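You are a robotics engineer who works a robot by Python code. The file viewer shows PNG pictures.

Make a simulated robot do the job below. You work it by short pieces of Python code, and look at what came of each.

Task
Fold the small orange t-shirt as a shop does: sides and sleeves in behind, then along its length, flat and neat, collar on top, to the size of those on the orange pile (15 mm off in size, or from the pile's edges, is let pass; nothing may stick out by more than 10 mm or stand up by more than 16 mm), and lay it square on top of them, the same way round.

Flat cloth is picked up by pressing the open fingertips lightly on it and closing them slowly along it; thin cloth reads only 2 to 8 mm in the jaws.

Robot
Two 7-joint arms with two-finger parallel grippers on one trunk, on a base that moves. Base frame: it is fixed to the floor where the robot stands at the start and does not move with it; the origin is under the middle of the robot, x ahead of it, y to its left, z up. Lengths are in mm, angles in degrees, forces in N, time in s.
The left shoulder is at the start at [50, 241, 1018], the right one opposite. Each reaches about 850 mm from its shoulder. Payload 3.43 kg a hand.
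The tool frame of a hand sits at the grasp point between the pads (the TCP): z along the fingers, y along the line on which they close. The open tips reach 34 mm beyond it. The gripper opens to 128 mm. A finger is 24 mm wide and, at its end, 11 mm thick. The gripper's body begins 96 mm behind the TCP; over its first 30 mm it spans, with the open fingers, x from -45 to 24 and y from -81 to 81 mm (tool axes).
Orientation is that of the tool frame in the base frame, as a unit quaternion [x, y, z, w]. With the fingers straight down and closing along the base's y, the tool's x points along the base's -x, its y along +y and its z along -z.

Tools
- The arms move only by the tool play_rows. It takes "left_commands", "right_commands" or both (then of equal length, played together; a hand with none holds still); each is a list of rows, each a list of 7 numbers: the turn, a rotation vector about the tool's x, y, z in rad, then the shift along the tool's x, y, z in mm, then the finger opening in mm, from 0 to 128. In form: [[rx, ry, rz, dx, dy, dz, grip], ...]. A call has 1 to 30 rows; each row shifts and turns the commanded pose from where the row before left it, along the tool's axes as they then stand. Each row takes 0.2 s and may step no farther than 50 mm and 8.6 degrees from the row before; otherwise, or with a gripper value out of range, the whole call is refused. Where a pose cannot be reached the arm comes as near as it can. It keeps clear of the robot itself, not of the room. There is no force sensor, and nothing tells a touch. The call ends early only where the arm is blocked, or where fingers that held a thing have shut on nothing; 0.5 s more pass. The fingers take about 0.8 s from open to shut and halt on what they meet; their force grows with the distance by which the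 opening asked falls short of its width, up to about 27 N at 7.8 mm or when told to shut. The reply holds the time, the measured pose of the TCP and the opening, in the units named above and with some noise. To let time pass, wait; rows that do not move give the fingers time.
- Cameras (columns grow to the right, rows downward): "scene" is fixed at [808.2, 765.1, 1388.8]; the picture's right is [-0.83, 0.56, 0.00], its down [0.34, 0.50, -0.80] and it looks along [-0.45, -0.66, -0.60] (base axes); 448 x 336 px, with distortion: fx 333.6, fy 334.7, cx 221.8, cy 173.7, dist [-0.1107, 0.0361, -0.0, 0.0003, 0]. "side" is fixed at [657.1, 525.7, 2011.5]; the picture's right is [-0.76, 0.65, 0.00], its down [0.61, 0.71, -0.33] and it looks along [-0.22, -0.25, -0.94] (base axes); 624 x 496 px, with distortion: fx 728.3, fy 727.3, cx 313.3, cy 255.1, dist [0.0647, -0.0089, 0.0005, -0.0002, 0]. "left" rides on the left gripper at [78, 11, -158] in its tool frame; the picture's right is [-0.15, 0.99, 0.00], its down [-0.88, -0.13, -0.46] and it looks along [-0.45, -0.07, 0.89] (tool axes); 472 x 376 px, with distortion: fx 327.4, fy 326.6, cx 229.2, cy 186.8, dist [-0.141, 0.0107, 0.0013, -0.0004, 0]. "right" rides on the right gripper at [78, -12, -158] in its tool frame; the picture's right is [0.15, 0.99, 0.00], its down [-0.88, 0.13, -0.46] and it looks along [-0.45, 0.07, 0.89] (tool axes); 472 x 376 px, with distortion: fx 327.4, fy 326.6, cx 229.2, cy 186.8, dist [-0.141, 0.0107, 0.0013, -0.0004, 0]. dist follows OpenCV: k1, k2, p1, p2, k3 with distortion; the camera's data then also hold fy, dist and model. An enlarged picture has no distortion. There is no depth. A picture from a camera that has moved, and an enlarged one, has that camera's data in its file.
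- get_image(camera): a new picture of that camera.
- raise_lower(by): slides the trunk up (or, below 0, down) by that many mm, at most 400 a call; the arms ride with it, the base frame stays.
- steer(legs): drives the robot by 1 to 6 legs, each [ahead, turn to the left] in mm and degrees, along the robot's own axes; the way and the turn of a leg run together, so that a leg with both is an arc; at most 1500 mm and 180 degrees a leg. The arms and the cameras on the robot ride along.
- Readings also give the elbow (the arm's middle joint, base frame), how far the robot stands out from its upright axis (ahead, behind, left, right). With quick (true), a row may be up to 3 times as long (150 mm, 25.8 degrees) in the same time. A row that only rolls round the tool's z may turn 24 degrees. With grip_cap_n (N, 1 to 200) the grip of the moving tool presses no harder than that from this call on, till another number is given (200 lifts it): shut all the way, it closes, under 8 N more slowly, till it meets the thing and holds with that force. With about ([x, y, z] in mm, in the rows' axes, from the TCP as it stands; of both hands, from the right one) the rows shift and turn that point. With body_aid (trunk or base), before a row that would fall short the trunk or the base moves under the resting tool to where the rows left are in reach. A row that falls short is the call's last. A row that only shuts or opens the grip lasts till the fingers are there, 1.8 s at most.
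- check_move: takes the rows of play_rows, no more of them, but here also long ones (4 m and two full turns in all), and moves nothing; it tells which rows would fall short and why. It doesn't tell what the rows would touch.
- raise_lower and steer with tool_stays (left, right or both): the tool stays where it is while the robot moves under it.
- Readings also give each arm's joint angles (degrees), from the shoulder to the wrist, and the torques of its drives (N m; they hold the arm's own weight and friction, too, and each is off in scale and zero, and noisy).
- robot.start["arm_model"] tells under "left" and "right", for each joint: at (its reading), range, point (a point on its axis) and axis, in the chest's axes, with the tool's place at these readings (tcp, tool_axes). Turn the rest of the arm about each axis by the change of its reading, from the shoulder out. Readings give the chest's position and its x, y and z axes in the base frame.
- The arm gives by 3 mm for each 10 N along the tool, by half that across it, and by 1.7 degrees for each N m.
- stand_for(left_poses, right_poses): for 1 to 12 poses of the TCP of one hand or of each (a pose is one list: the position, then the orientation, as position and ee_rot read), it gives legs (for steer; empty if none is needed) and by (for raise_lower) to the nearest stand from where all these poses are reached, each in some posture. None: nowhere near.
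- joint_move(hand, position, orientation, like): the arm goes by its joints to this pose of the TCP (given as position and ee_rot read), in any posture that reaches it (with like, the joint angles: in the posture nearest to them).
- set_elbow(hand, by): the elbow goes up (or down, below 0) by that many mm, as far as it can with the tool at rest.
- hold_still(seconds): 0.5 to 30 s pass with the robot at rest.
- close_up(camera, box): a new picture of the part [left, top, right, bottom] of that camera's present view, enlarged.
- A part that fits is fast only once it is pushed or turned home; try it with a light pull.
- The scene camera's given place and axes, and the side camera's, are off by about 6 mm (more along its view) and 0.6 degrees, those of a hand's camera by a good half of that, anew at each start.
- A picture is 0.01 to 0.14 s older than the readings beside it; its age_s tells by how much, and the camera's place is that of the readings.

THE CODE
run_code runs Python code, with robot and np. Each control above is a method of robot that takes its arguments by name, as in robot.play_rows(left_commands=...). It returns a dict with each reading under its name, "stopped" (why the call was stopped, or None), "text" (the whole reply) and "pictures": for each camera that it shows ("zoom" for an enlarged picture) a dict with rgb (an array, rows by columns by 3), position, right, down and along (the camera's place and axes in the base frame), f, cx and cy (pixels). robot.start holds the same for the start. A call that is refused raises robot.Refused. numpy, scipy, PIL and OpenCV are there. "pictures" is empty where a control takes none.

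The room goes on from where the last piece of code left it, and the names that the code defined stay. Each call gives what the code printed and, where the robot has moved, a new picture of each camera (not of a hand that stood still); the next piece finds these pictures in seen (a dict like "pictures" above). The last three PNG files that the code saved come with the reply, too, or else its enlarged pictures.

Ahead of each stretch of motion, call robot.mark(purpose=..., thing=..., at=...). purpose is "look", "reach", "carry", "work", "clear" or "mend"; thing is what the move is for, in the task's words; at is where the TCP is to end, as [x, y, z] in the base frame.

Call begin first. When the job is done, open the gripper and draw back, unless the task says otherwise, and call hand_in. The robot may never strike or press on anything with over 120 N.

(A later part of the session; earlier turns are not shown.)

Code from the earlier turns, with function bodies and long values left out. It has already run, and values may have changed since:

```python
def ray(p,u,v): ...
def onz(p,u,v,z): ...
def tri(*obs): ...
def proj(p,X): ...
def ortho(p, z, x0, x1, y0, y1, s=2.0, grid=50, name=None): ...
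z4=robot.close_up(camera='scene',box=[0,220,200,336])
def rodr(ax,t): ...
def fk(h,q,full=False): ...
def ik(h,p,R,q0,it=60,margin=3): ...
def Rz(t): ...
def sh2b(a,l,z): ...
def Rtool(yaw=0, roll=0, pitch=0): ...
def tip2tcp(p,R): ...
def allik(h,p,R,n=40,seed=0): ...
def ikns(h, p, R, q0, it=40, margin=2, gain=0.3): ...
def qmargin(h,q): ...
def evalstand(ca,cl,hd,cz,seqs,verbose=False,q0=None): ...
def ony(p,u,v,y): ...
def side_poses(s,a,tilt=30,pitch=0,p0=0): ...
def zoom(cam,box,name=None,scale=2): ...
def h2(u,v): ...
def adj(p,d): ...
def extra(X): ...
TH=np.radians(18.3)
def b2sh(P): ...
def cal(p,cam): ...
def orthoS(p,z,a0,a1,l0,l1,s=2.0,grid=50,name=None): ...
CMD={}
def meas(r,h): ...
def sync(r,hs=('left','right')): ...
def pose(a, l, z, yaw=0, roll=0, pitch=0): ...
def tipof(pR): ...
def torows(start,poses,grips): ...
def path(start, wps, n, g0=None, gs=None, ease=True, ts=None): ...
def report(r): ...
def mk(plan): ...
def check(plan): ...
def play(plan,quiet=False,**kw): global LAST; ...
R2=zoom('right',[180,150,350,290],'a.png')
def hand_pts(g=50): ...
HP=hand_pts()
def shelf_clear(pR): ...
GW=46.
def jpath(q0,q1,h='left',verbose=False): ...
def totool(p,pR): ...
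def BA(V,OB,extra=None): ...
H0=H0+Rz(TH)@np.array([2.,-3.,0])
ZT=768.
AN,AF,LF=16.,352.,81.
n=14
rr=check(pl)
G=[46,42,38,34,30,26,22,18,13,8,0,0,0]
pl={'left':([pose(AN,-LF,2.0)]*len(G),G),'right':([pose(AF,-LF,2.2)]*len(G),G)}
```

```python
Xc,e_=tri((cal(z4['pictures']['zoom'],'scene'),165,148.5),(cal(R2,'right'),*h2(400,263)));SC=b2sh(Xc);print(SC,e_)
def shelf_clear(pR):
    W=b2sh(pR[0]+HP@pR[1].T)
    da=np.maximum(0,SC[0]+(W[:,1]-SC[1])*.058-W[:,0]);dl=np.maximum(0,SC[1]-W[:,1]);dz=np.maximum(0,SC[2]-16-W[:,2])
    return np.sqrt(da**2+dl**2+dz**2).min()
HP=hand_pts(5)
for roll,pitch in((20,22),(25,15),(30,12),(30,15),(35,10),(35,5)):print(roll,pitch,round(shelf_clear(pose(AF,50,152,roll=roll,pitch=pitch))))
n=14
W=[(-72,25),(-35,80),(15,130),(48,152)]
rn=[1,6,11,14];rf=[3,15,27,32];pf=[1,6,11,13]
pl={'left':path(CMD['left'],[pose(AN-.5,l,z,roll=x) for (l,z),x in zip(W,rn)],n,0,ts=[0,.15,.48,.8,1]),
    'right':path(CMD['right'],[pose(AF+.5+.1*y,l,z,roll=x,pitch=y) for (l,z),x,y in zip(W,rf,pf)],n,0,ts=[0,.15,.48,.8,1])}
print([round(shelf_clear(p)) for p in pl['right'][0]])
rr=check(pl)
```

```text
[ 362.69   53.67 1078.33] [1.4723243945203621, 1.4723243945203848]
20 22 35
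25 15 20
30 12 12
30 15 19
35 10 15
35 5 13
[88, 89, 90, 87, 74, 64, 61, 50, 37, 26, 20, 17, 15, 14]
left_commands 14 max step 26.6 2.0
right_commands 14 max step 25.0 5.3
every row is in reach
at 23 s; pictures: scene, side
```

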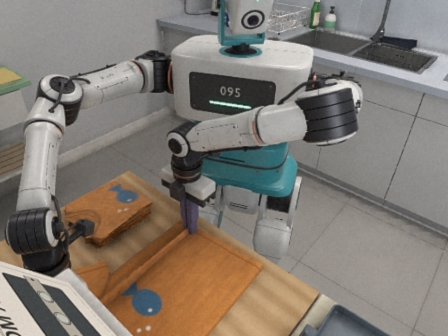

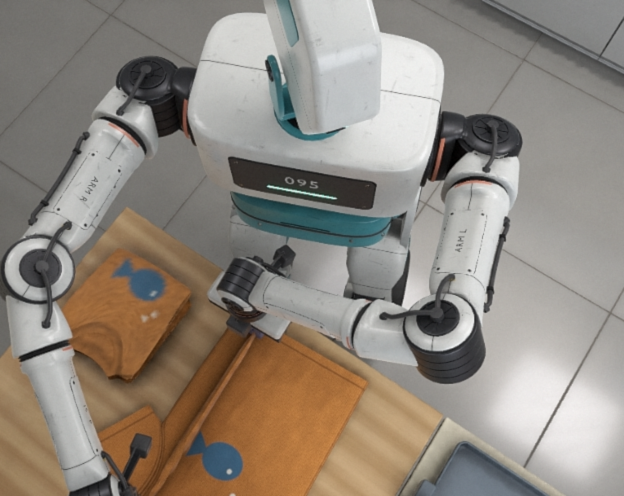

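```python
rn=[1,5,9,11];rf=[2,10,18,22];pf=[2,9,16,19]
pl={'left':path(CMD['left'],[pose(AN-.5,l,z,roll=x) for (l,z),x in zip(W,rn)],n,0,ts=[0,.15,.48,.8,1]),
    'right':path(CMD['right'],[pose(AF+.5+.13*y,l,z,roll=x,pitch=y) for (l,z),x,y in zip(W,rf,pf)],n,0,ts=[0,.15,.48,.8,1])}
cl_=[round(shelf_clear(p)) for p in pl['right'][0]];print(cl_)
rr=check(pl)
if 'every row is in reach' in rr['text'] and min(cl_)>20:
    robot.mark(purpose='work',thing='t-shirt, fold the right side and sleeve in behind',at=[float(x) for x in pl['left'][0][-1][0]])
    r=play(pl)
    _=zoom('left',[60,40,400,300],'a.png');_=zoom('side',[60,260,400,496],'b.png');_=zoom('scene',[40,150,280,336],'c.png')
```

```text
[87, 88, 88, 85, 70, 54, 44, 34, 29, 22, 23, 25, 26, 27]
left_commands 14 max step 26.8 1.6
right_commands 14 max step 25.8 4.3
every row is in reach
left tip [ 15.9  48.3 152.2] err [0.3 0.3 0.2] rot [ 0.  -0.2 -0.2] gap 4.3 q [ 125.   17. -103.  115.  -64.   86. -109.] tq [9.32, 1.48, 7.95, -1.55, 0.11, 0.51, 0.06]
right tip [354.9  48.4 151.6] err [-0.2  0.4 -0.4] rot [ 0.  -0.2 -0. ] gap 3.9 q [ 115.   17. -117.   74.  -74.   53. -103.] tq [16.09, 0.86, 5.42, -3.78, -0.3, -0.47, 0.01]
clock 26.3 stopped None chest [280.7, 97.0, 1083.8] [280.9, 97.5, 38.1]
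at 27 s; pictures: scene, right, left, side, a.png, b.png, c.png
```

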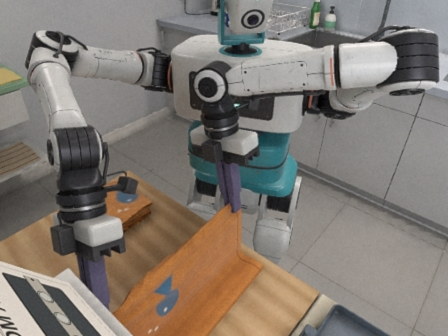

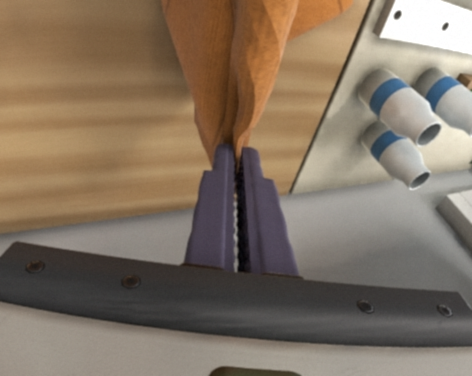

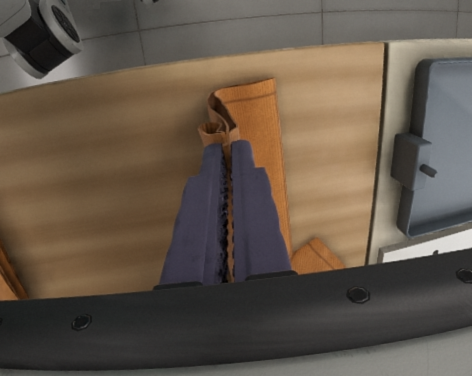

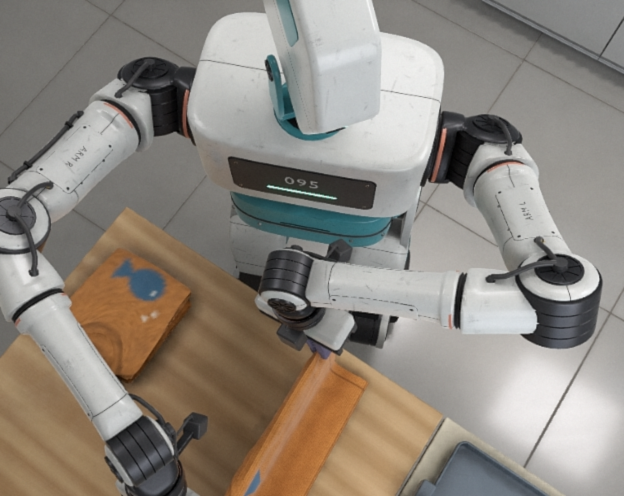

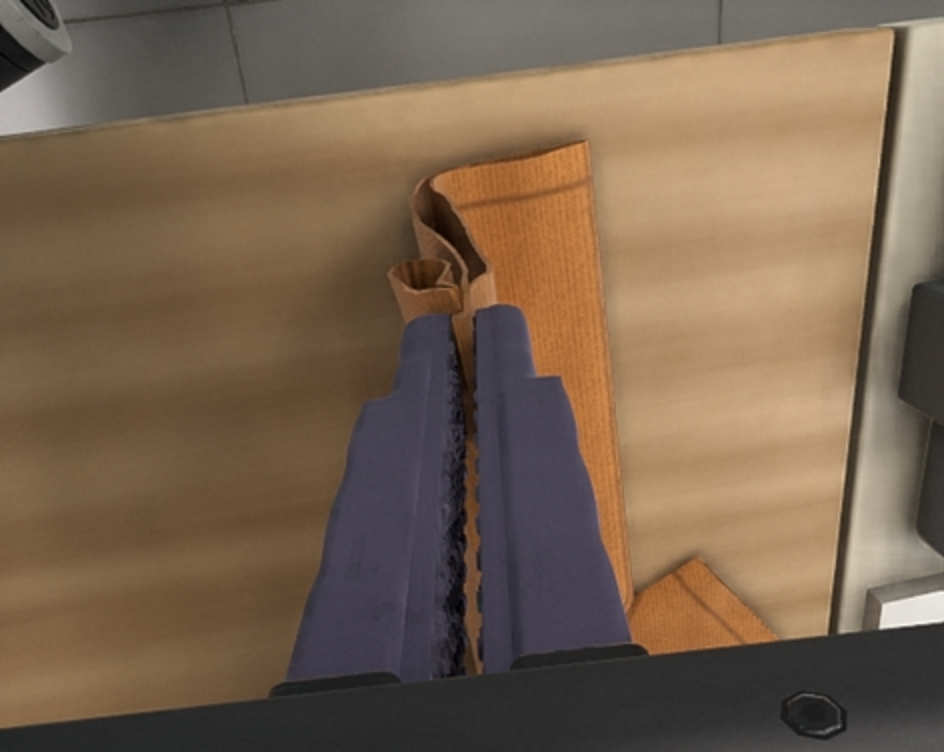

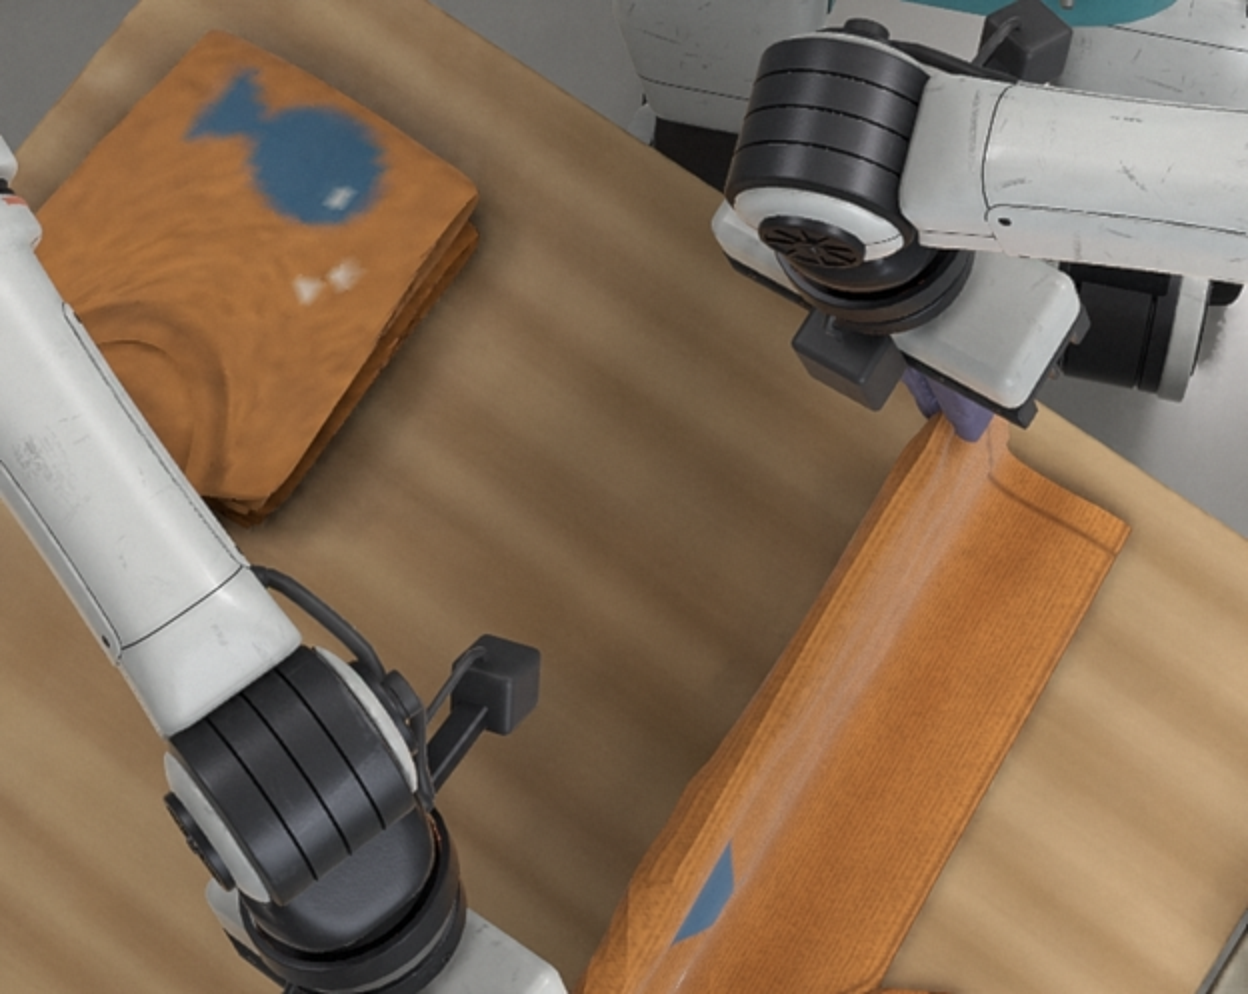

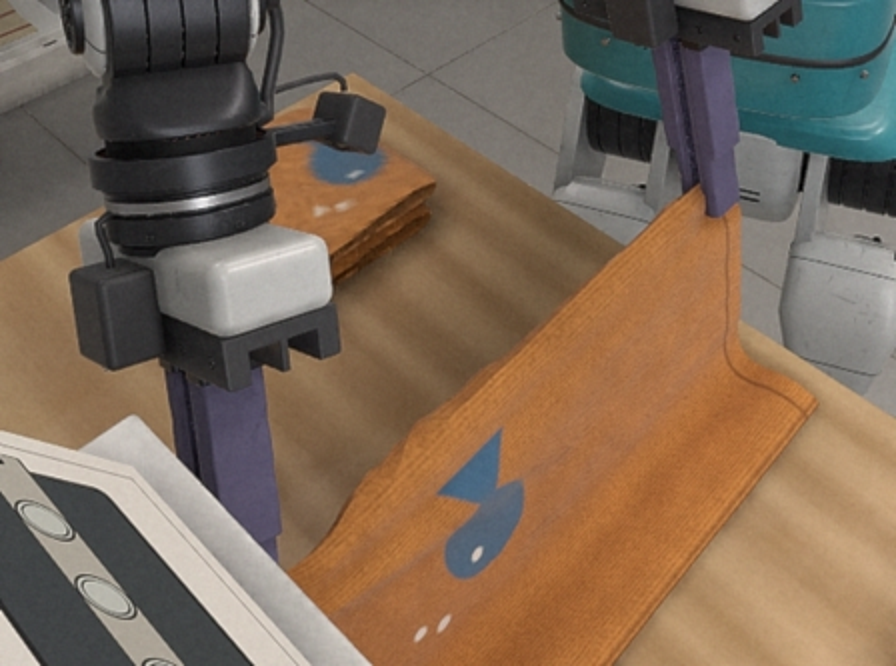

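```python
_=zoom('right',[130,0,350,180],'a.png');_=zoom('left',[175,70,295,170],'b.png');_=zoom('side',[190,390,320,496],'c.png')
print(b2sh(onz(cal(seen['left'],'left'),274,78,772)))
```

```text
[ -2.85 127.16 772.  ]
at 27 s; pictures: a.png, b.png, c.png
```

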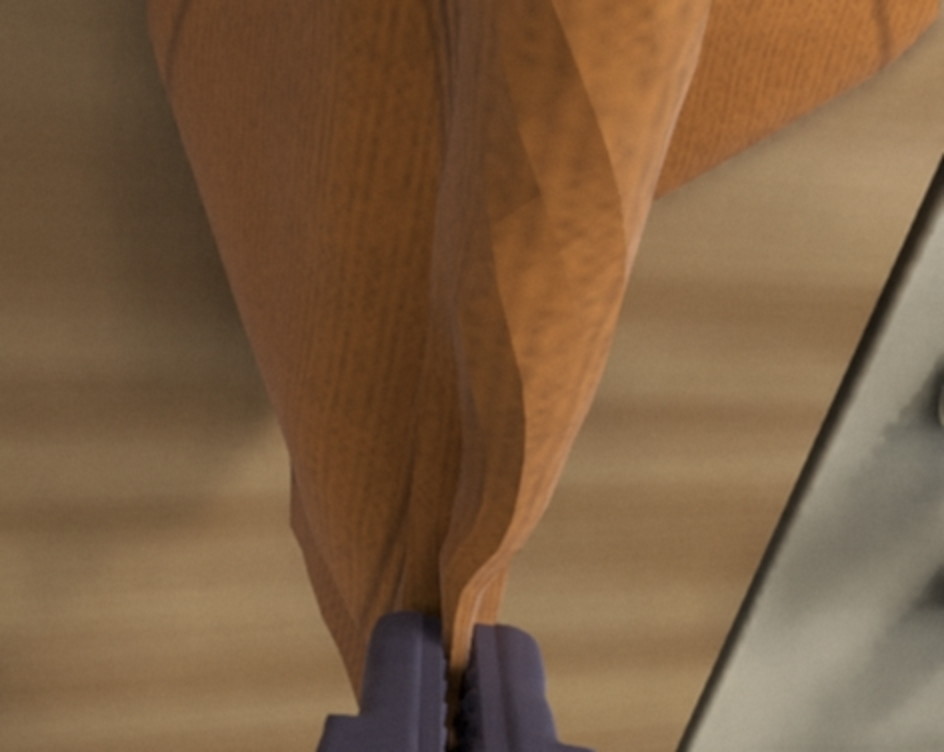

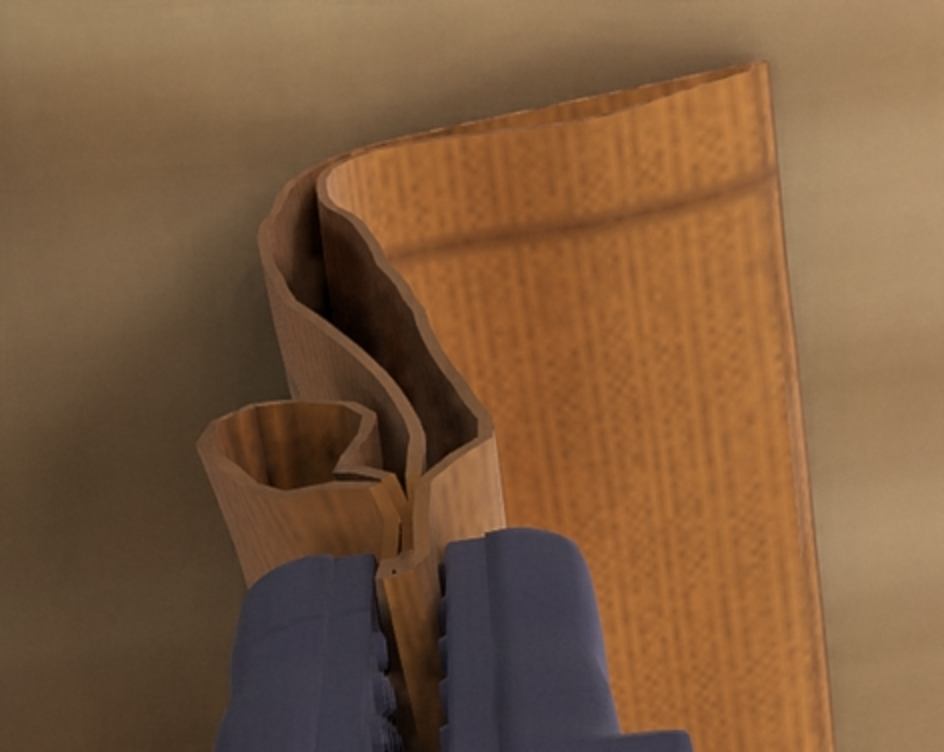

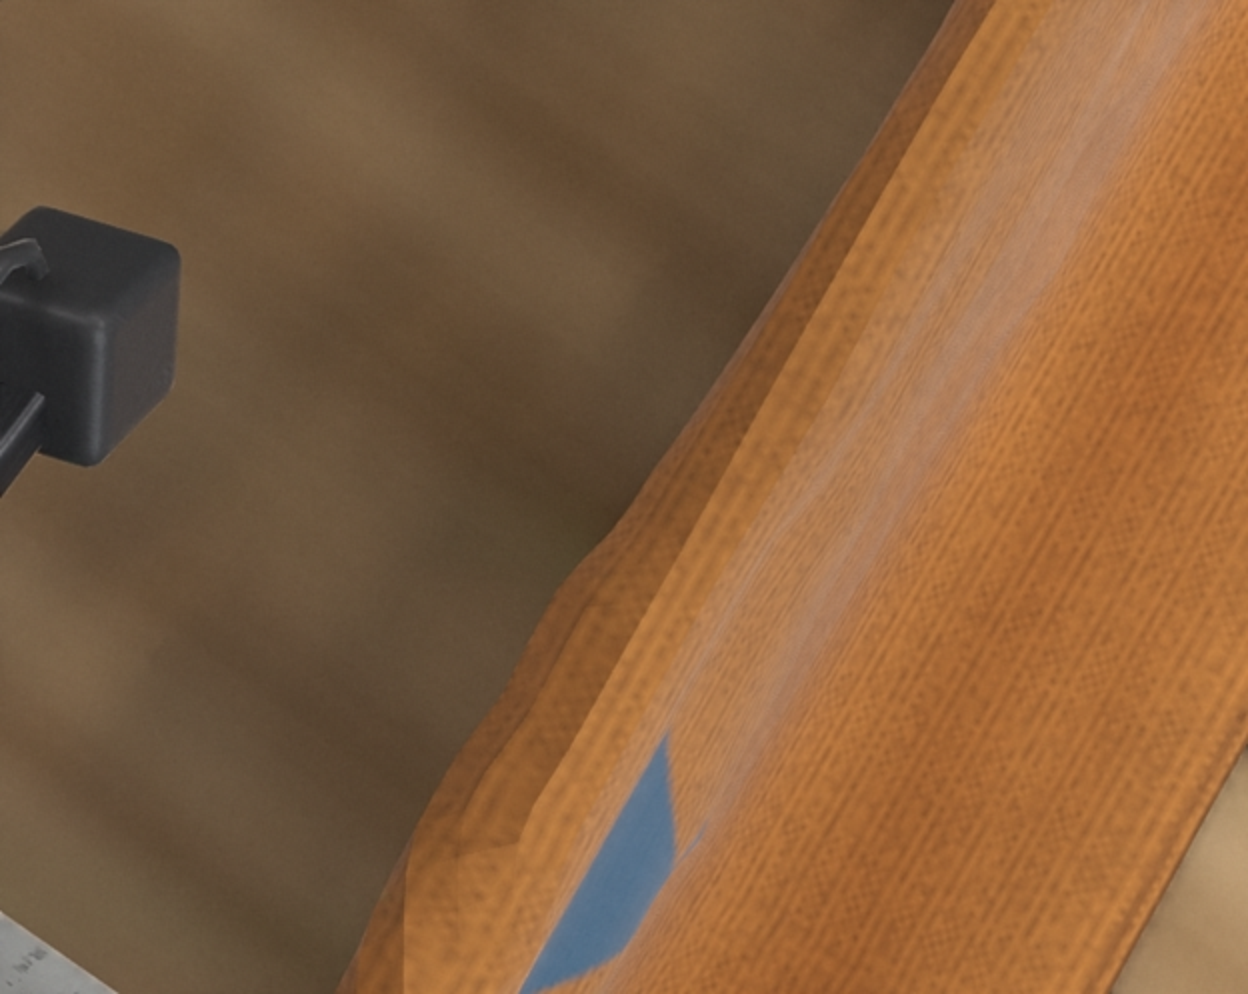

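```python
Rz_=zoom('right',[130,0,350,180]);Rc=cal(Rz_,'right')
apex=CMD['right'][0]+12*CMD['right'][1][:,2]
def showray(p,uv,zs,ref=None):
    for z in zs:
        P=onz(p,*uv,ZT+z);print(z,b2sh(P)[:2].round(),None if ref is None else round(np.linalg.norm(P-ref)))
print(b2sh(apex))
showray(Rc,h2(168,88),(0,10,20,30,45,60),apex)
showray(Rc,h2(147,5),(0,10,20,30),apex)
_=zoom('right',[120,0,240,60],'a.png')
Lc=cal(zoom('left',[175,70,295,170]),'left')
def ona(p,uv,a):
    o,d=ray(p,*uv);o=b2sh(o);d=d@Rz(TH);P=o+d*(a-o[0])/d[0];P[2]-=ZT;return P
for uv in [(765,62),(325,170),(262,235),(200,440),(365,405),(490,435),(385,575)]:print(uv,ona(Lc,h2(*uv),-2).round(),ona(Lc,h2(*uv),2).round())
```

```text
[347.81  40.21 939.29]
0 [314.  30.] 175
10 [311.  29.] 166
20 [308.  27.] 157
30 [304.  25.] 149
45 [299.  22.] 137
60 [294.  19.] 125
0 [299.  26.] 179
10 [296.  25.] 170
20 [293.  23.] 162
30 [290.  21.] 154
(765, 62) [ -2. 130.  -3.] [  2. 137. -27.]
(325, 170) [-2. 63. 14.] [ 2. 66. -8.]
(262, 235) [-2. 51. 48.] [ 2. 52. 28.]
(200, 440) [ -2.  34. 130.] [  2.  35. 116.]
(365, 405) [ -2.  49. 129.] [  2.  51. 115.]
(490, 435) [ -2.  57. 146.] [  2.  59. 133.]
(385, 575) [ -2.  43. 174.] [  2.  45. 163.]
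at 27 s; pictures: a.png
```

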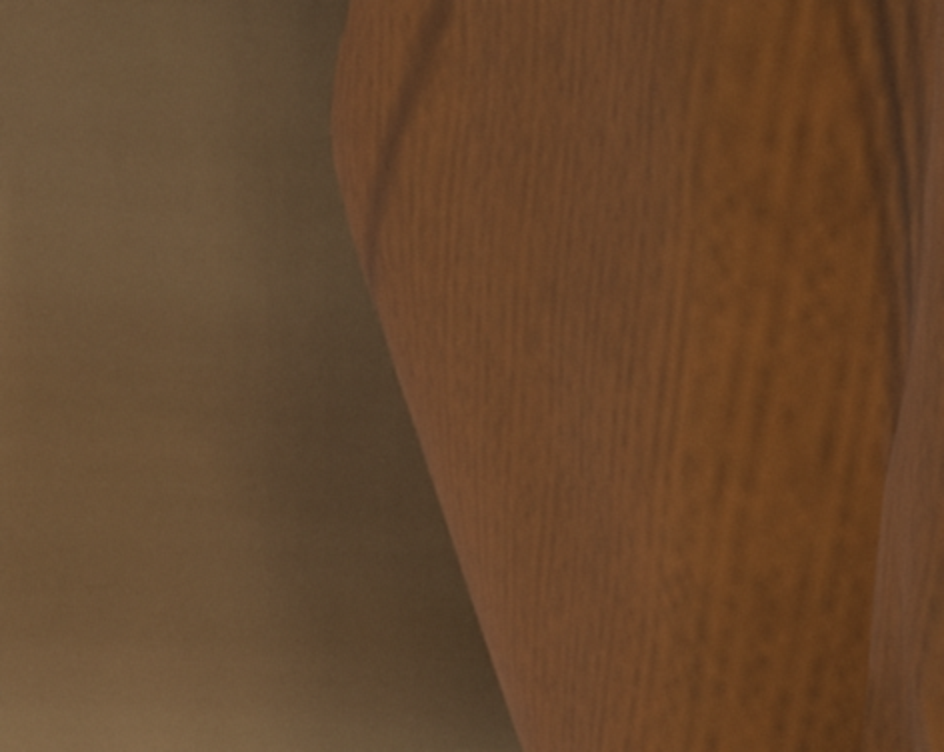

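```python
W=[(44,139),(2,128),(-33,92),(-64,56)]
rn=[13,17,21,24];rf=[22,24,27,29];pf=[19,15,9,4]
n=13;ts=[0,.12,.42,.72,1]
pl={'left':path(CMD['left'],[pose(AN-.5,l,z,roll=x) for (l,z),x in zip(W,rn)],n,0,ts=ts),
    'right':path(CMD['right'],[pose(AF+1+.13*y,l,z,roll=x,pitch=y) for (l,z),x,y in zip(W,rf,pf)],n,0,ts=ts)}
cl_=[round(shelf_clear(p)) for p in pl['right'][0]];print(cl_)
rr=check(pl)
if 'every row is in reach' in rr['text'] and min(cl_)>18:
    robot.mark(purpose='work',thing='t-shirt, fold the right side and sleeve in behind',at=[float(x) for x in pl['left'][0][-1][0]])
    r=play(pl)
    _=zoom('left',[150,50,370,220],'a.png');_=zoom('side',[100,290,400,496],'b.png');_=zoom('right',[100,0,400,230],'c.png')
```

```text
[27, 26, 26, 25, 24, 39, 60, 84, 104, 119, 128, 134, 138]
left_commands 13 max step 23.7 1.8
right_commands 13 max step 23.4 3.0
every row is in reach
left tip [ 15.9 -64.2  55.9] err [ 0.4 -0.3 -0.2] rot [0.2 0.1 0.1] gap 4.2 q [ 109.  -17. -104.   97.  -74.   93.  -92.] tq [9.61, 4.23, 8.21, -0.47, 0.04, 0.73, 0.06]
right tip [353.5 -63.9  55.8] err [-0.1 -0.  -0.3] rot [ 0.2 -0.2 -0.2] gap 3.7 q [ 101.   39. -112.   77.  -62.   52. -131.] tq [15.95, -1.51, 6.25, -1.56, 0.19, -0.39, 0.08]
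clock 30.3 stopped None chest [280.6, 97.0, 1082.2] [280.9, 97.5, 38.1]
at 30 s; pictures: scene, right, left, side, a.png, b.png, c.png
```

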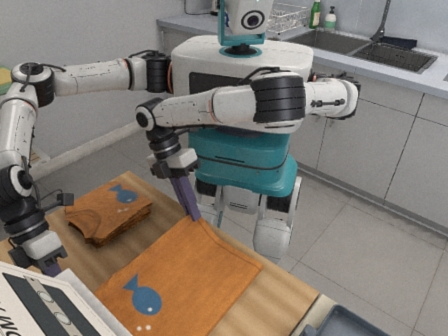

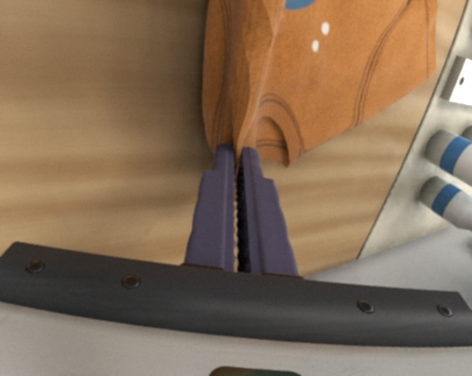

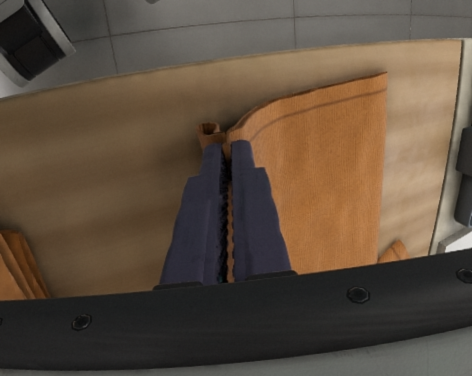

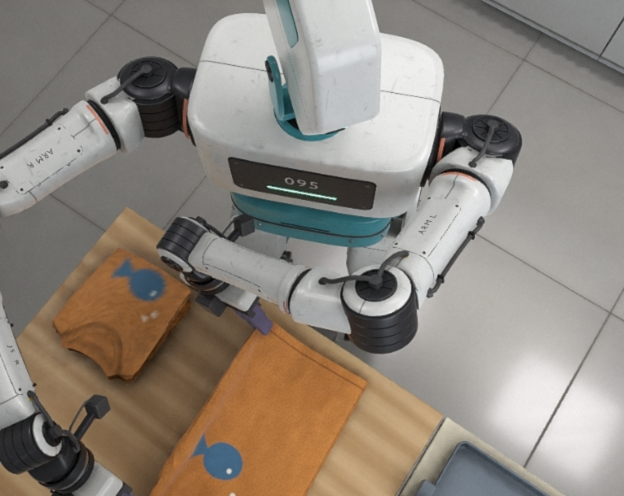

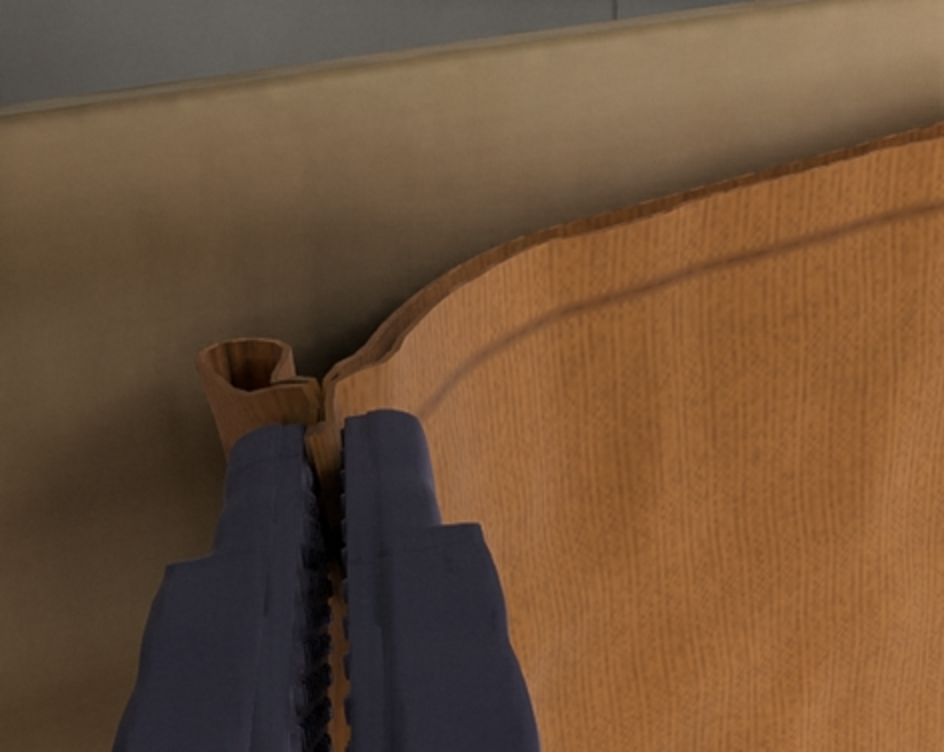

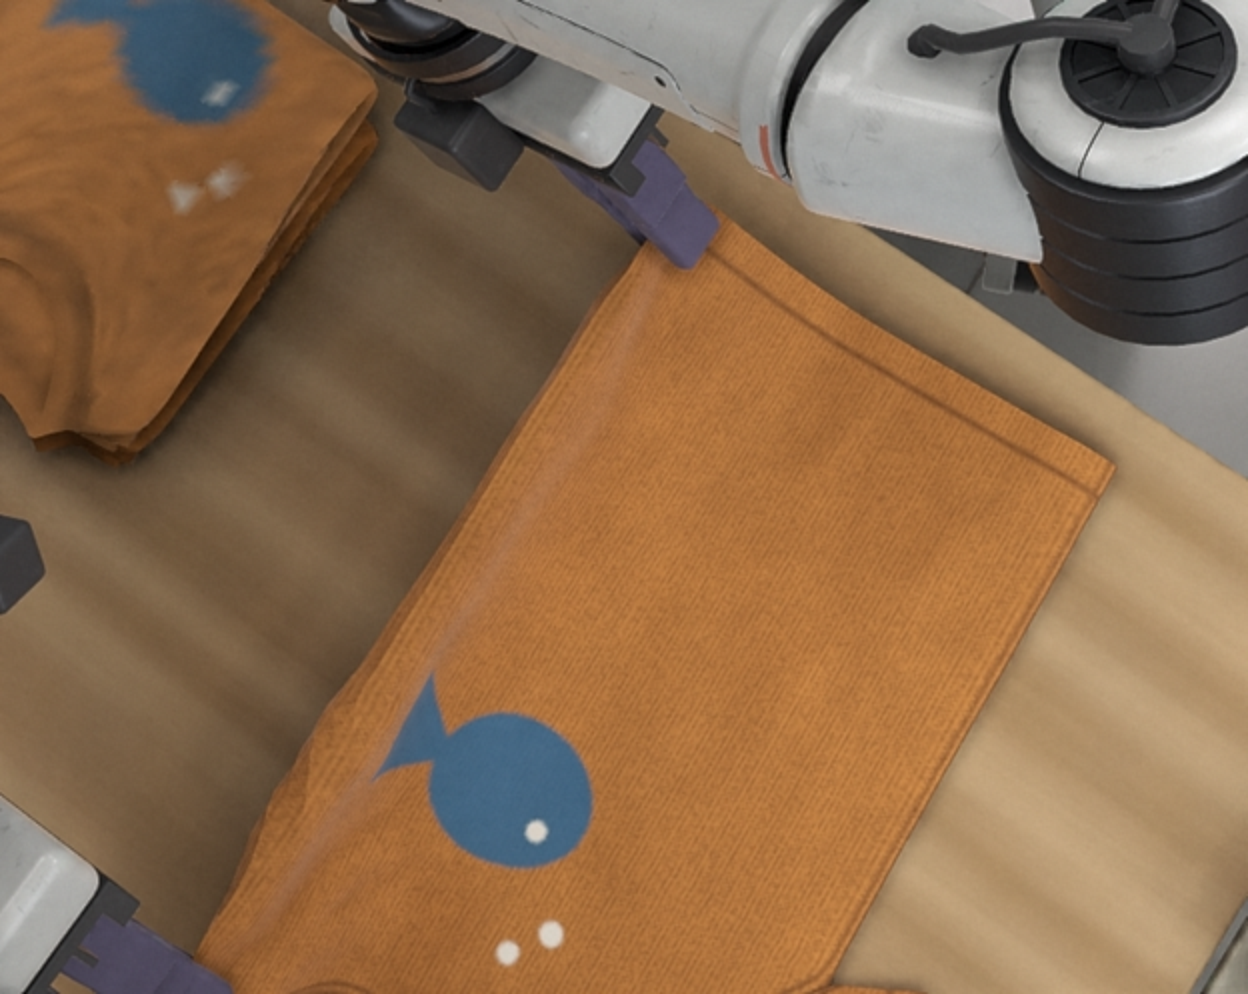

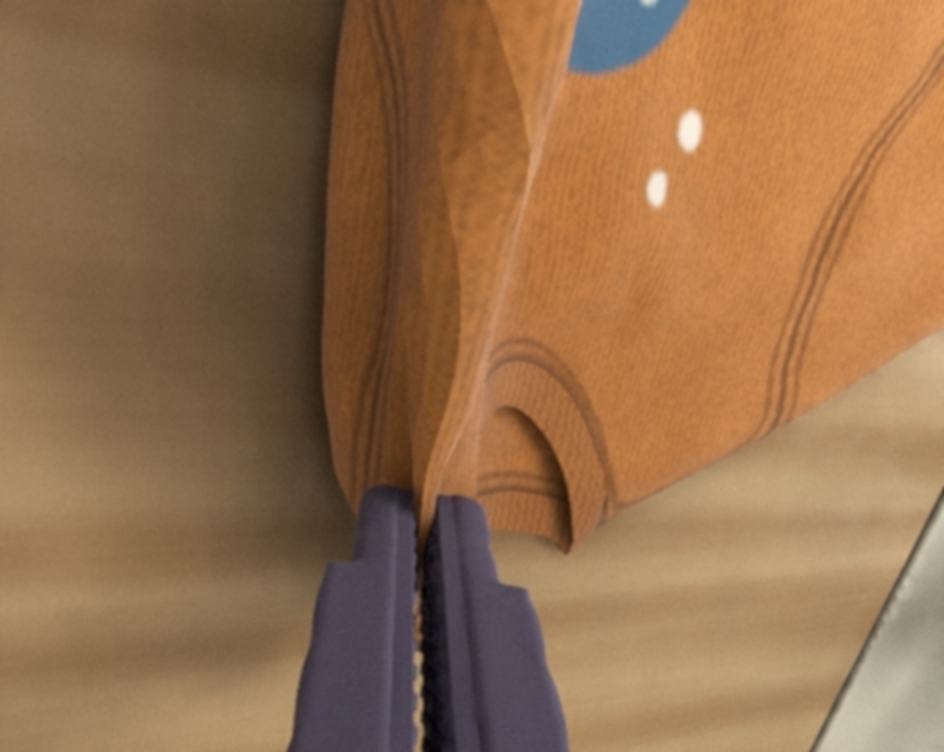

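```python
Lc=cal(zoom('left',[150,50,370,220]),'left')
for uv in [(200,360),(235,340),(290,348),(320,380),(308,432),(400,320),(530,240)]:print(uv,ona(Lc,h2(*uv),-2).round(),ona(Lc,h2(*uv),1).round())
print(b2sh(onz(cal(seen['left'],'left'),386,72,772)))
W=[(-74,42),(-92,31),(-110,19),(-124,9)]
rn=[24,21,17,13];rf=[30,31,32,32];pf=[3,2,0,0]
n=9;ts=[0,.22,.5,.78,1]
pl={'left':path(CMD['left'],[pose(AN-.5,l,z,roll=x) for (l,z),x in zip(W,rn)],n,0,ts=ts),
    'right':path(CMD['right'],[pose(AF+1+.13*y,l,z+1,roll=x,pitch=y) for (l,z),x,y in zip(W,rf,pf)],n,0,ts=ts)}
rr=check(pl)
```

```text
(200, 360) [ -2. -74.  31.] [  1. -71.  20.]
(235, 340) [ -2. -66.  25.] [  1. -62.  14.]
(290, 348) [ -2. -61.  37.] [  1. -57.  27.]
(320, 380) [ -2. -64.  57.] [  1. -61.  47.]
(308, 432) [ -2. -74.  76.] [  1. -71.  67.]
(400, 320) [ -2. -42.  38.] [  1. -37.  28.]
(530, 240) [-2. -1. 10.] [ 1.  6. -1.]
[ -2.32 126.29 772.  ]
left_commands 9 max step 13.3 2.6
right_commands 9 max step 15.3 1.4
every row is in reach
at 30 s; pictures: scene, side, 086_zoom.png
```

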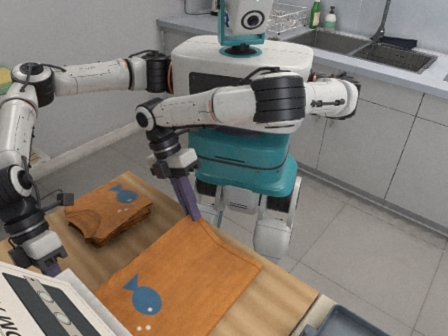

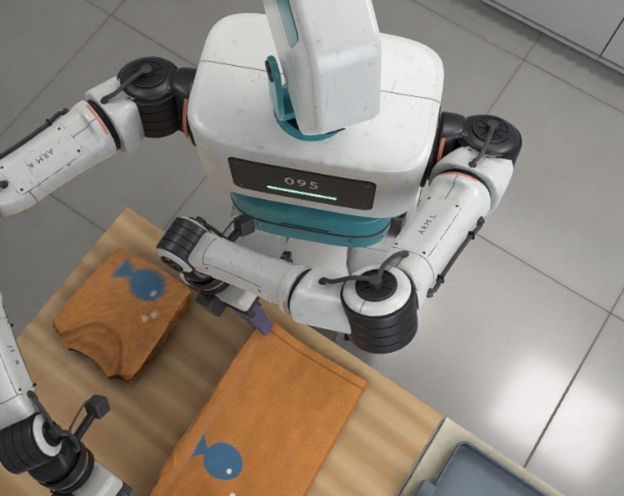

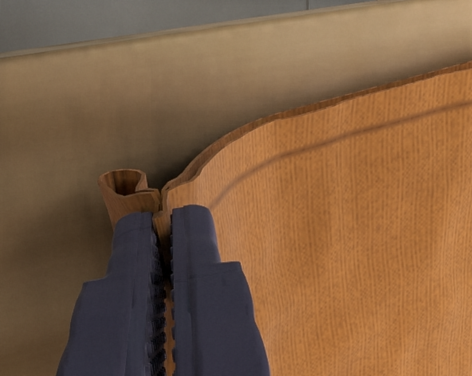

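```python
W=[(-69,41),(-89,31),(-109,21),(-124,9)]
pl={'left':path(CMD['left'],[pose(AN-.5,l,z,roll=x) for (l,z),x in zip(W,rn)],n,0,ts=ts),
    'right':path(CMD['right'],[pose(AF+1+.13*y,l,z+1,roll=x,pitch=y) for (l,z),x,y in zip(W,rf,pf)],n,0,ts=ts)}
rr=check(pl)
if 'every row is in reach' in rr['text']:
    robot.mark(purpose='work',thing='t-shirt, fold the right side and sleeve in behind',at=[float(x) for x in pl['left'][0][-1][0]])
    r=play(pl)
    _=zoom('left',[170,70,370,220],'a.png');_=zoom('side',[100,290,400,496],'b.png');_=zoom('right',[100,0,400,230],'c.png')
```

```text
left_commands 9 max step 14.5 2.6
right_commands 9 max step 16.4 1.4
every row is in reach
left tip [  15.7 -123.8    9.9] err [0.1 0.1 0.9] rot [ 0.1 -0.2 -0.1] gap 4.3 q [  93.  -17. -100.   94.  -88.   92.  -89.] tq [8.48, 1.1, 8.8, 0.51, -0.03, -0.09, -0.01]
right tip [ 353.5 -123.2   10.7] err [0.5 0.8 0.7] rot [-0.   0.  -0.1] gap 3.7 q [  92.   46. -109.   74.  -56.   53. -146.] tq [14.65, -0.19, 6.18, -1.34, 0.3, -0.28, 0.09]
clock 32.6 stopped None chest [280.5, 97.0, 1083.9] [280.9, 97.5, 38.1]
at 33 s; pictures: scene, right, left, side, a.png, b.png, c.png
```

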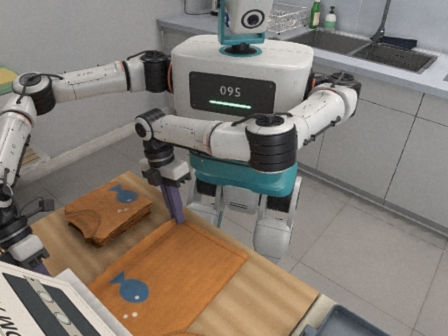

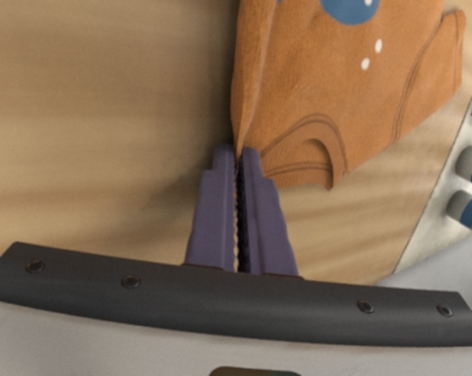

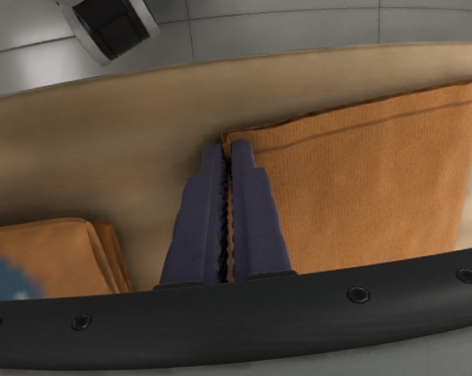

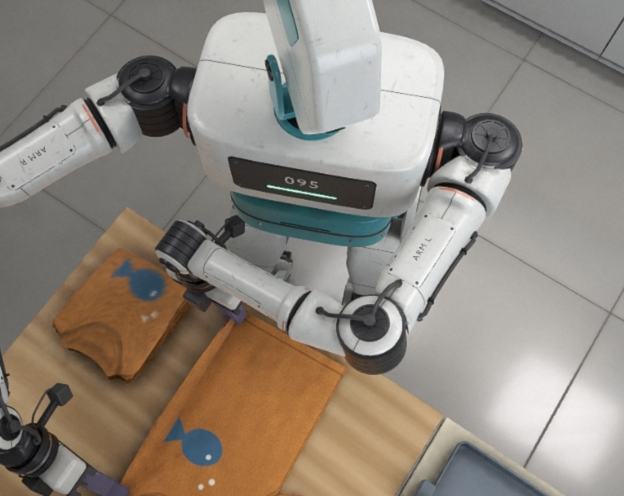

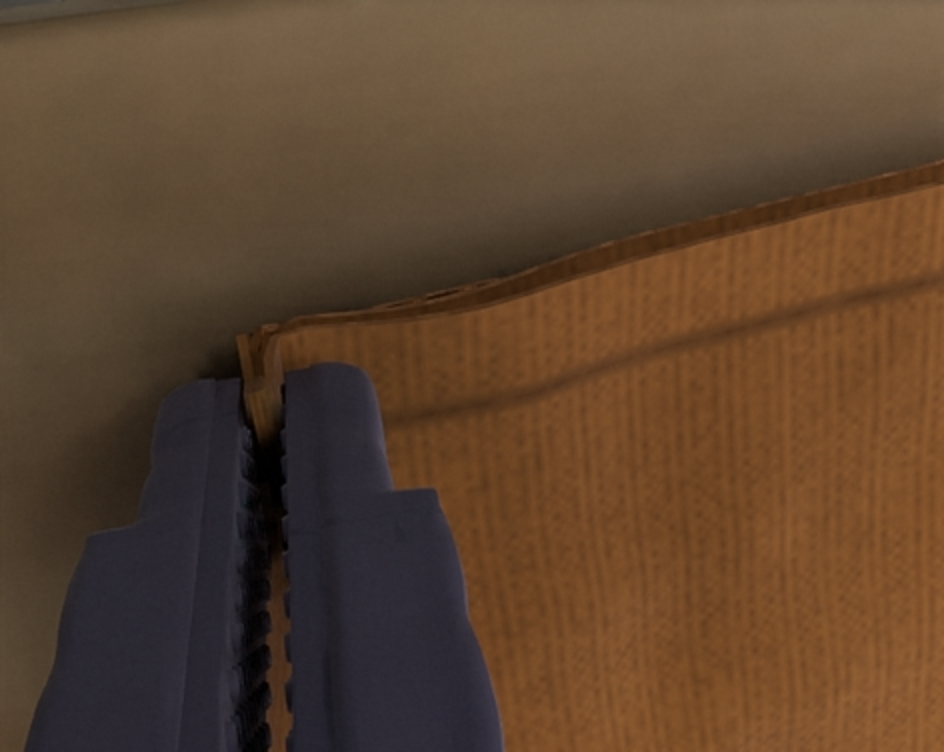

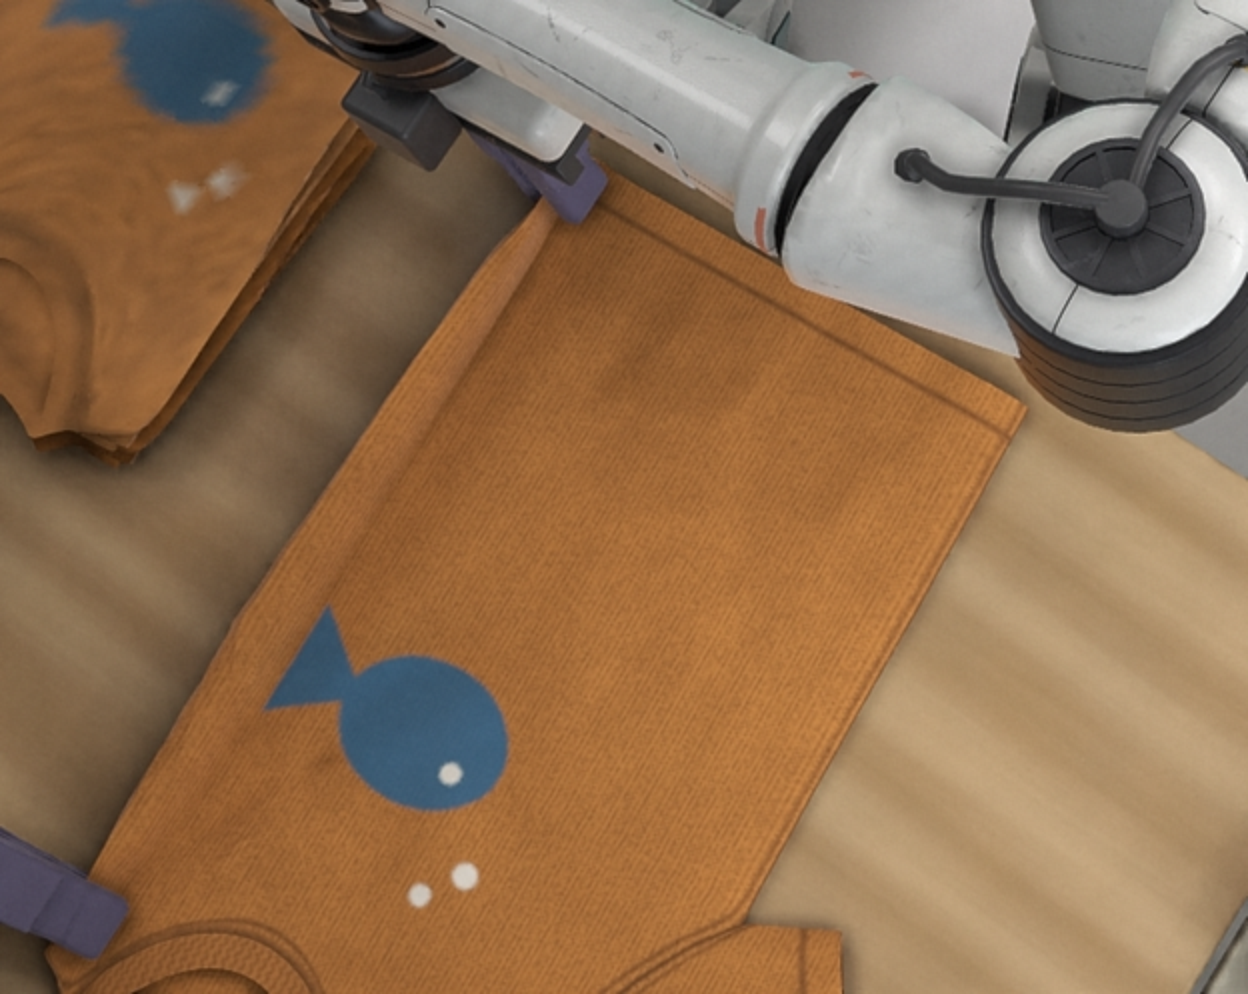

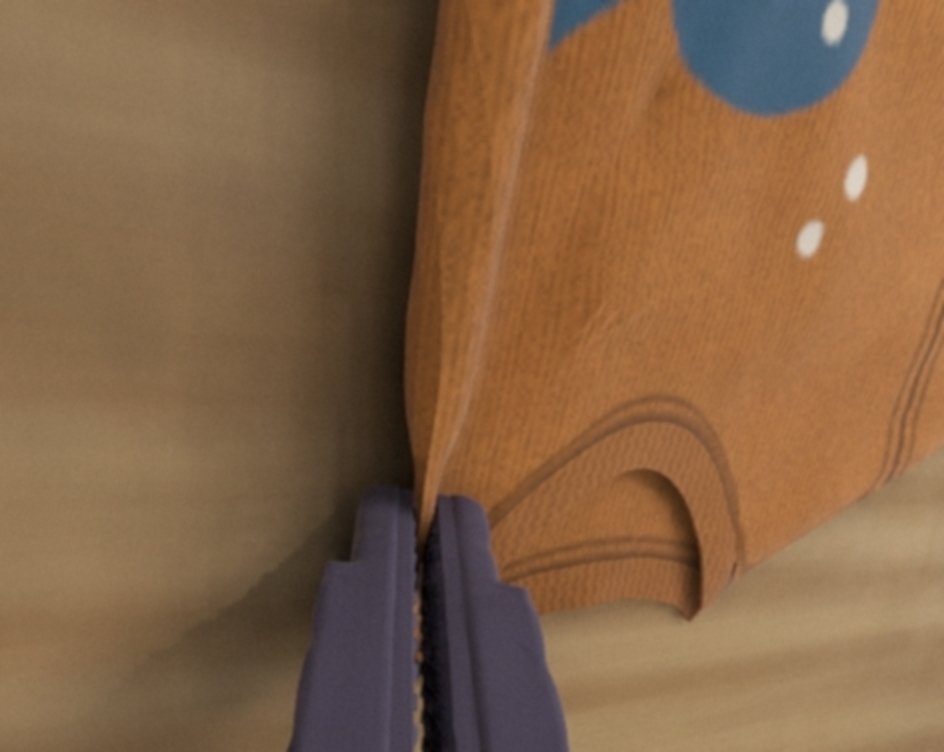

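```python
def cat(*segs):
    P=[];G=[]
    for p,g in segs:P+=list(p);G+=list(g)
    return P,G
l1=([pose(AN-.5,-125,11,roll=13),pose(AN-.5,-127,13,roll=13),pose(AN-.5,-129,15,roll=13),pose(AN-.5,-130,17,roll=12)],[14,24,32,32])
r1=([pose(AF+1,-124,12,roll=32),pose(AF+1,-126,16,roll=32),pose(AF+1,-129,19,roll=32),pose(AF+1,-133,21,roll=32)],[14,22,28,28])
l2=path(l1[0][-1],[pose(AN,-134,38,roll=9),pose(AN,-115,68,roll=5),pose(AN,-50,75,roll=1),pose(AN,12,55)],13,32,[32,38,GW,GW],ts=[0,.22,.42,.7,1])
r2=path(r1[0][-1],[pose(AF+1,-152,42,roll=30),pose(AF,-135,72,roll=22,pitch=4),pose(AF-2,-60,78,roll=8,pitch=12),pose(AF-4,12,55,pitch=14)],13,28,[28,36,GW,GW],ts=[0,.22,.42,.7,1])
pl={'left':cat(l1,l2),'right':cat(r1,r2)}
cl_=[round(shelf_clear(p)) for p in pl['right'][0]];print(cl_)
rr=check(pl)
if 'every row is in reach' in rr['text'] and min(cl_)>18:
    robot.mark(purpose='clear',thing='t-shirt, right fold',at=[float(x) for x in l2[0][3][0]])
    r=play({h:(pl[h][0][:9],pl[h][1][:9]) for h in pl},quiet=True)
    robot.mark(purpose='reach',thing='t-shirt, left fold line at hem and shoulder',at=[float(x) for x in l2[0][-1][0]])
    r=play({h:(pl[h][0][9:],pl[h][1][9:]) for h in pl})
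    Z1=zoom('left',[0,40,400,300],'a.png');Z2=zoom('side',[90,290,380,496],'b.png');Z3=zoom('scene',[60,180,270,336],'c.png')
```

```text
[220, 219, 220, 222, 224, 227, 228, 226, 208, 174, 122, 68, 43, 46, 45, 38, 35]
left_commands 17 max step 33.4 2.5
right_commands 17 max step 42.1 8.3
every row is in reach
left tip [16.  12.3 54.9] err [-0.1  0.2 -0.1] rot [ 0.1 -0.1 -0.1] gap 46.3 q [  93.   21.  -91.  120.  -88.   89. -102.] tq [11.02, -0.06, 9.2, 0.49, -0.02, 0.1, 0.09]
right tip [348.2  12.4  54.9] err [ 0.   0.3 -0.1] rot [ 0.  -0.2  0. ] gap 45.4 q [ 105.    5. -120.   57.  -75.   70. -111.] tq [17.34, 0.52, 4.32, -2.93, -0.24, -0.07, 0.05]
clock 37.2 stopped None chest [280.7, 96.9, 1082.0] [280.9, 97.5, 38.1]
at 37 s; pictures: scene, right, left, side, a.png, b.png, c.png
```

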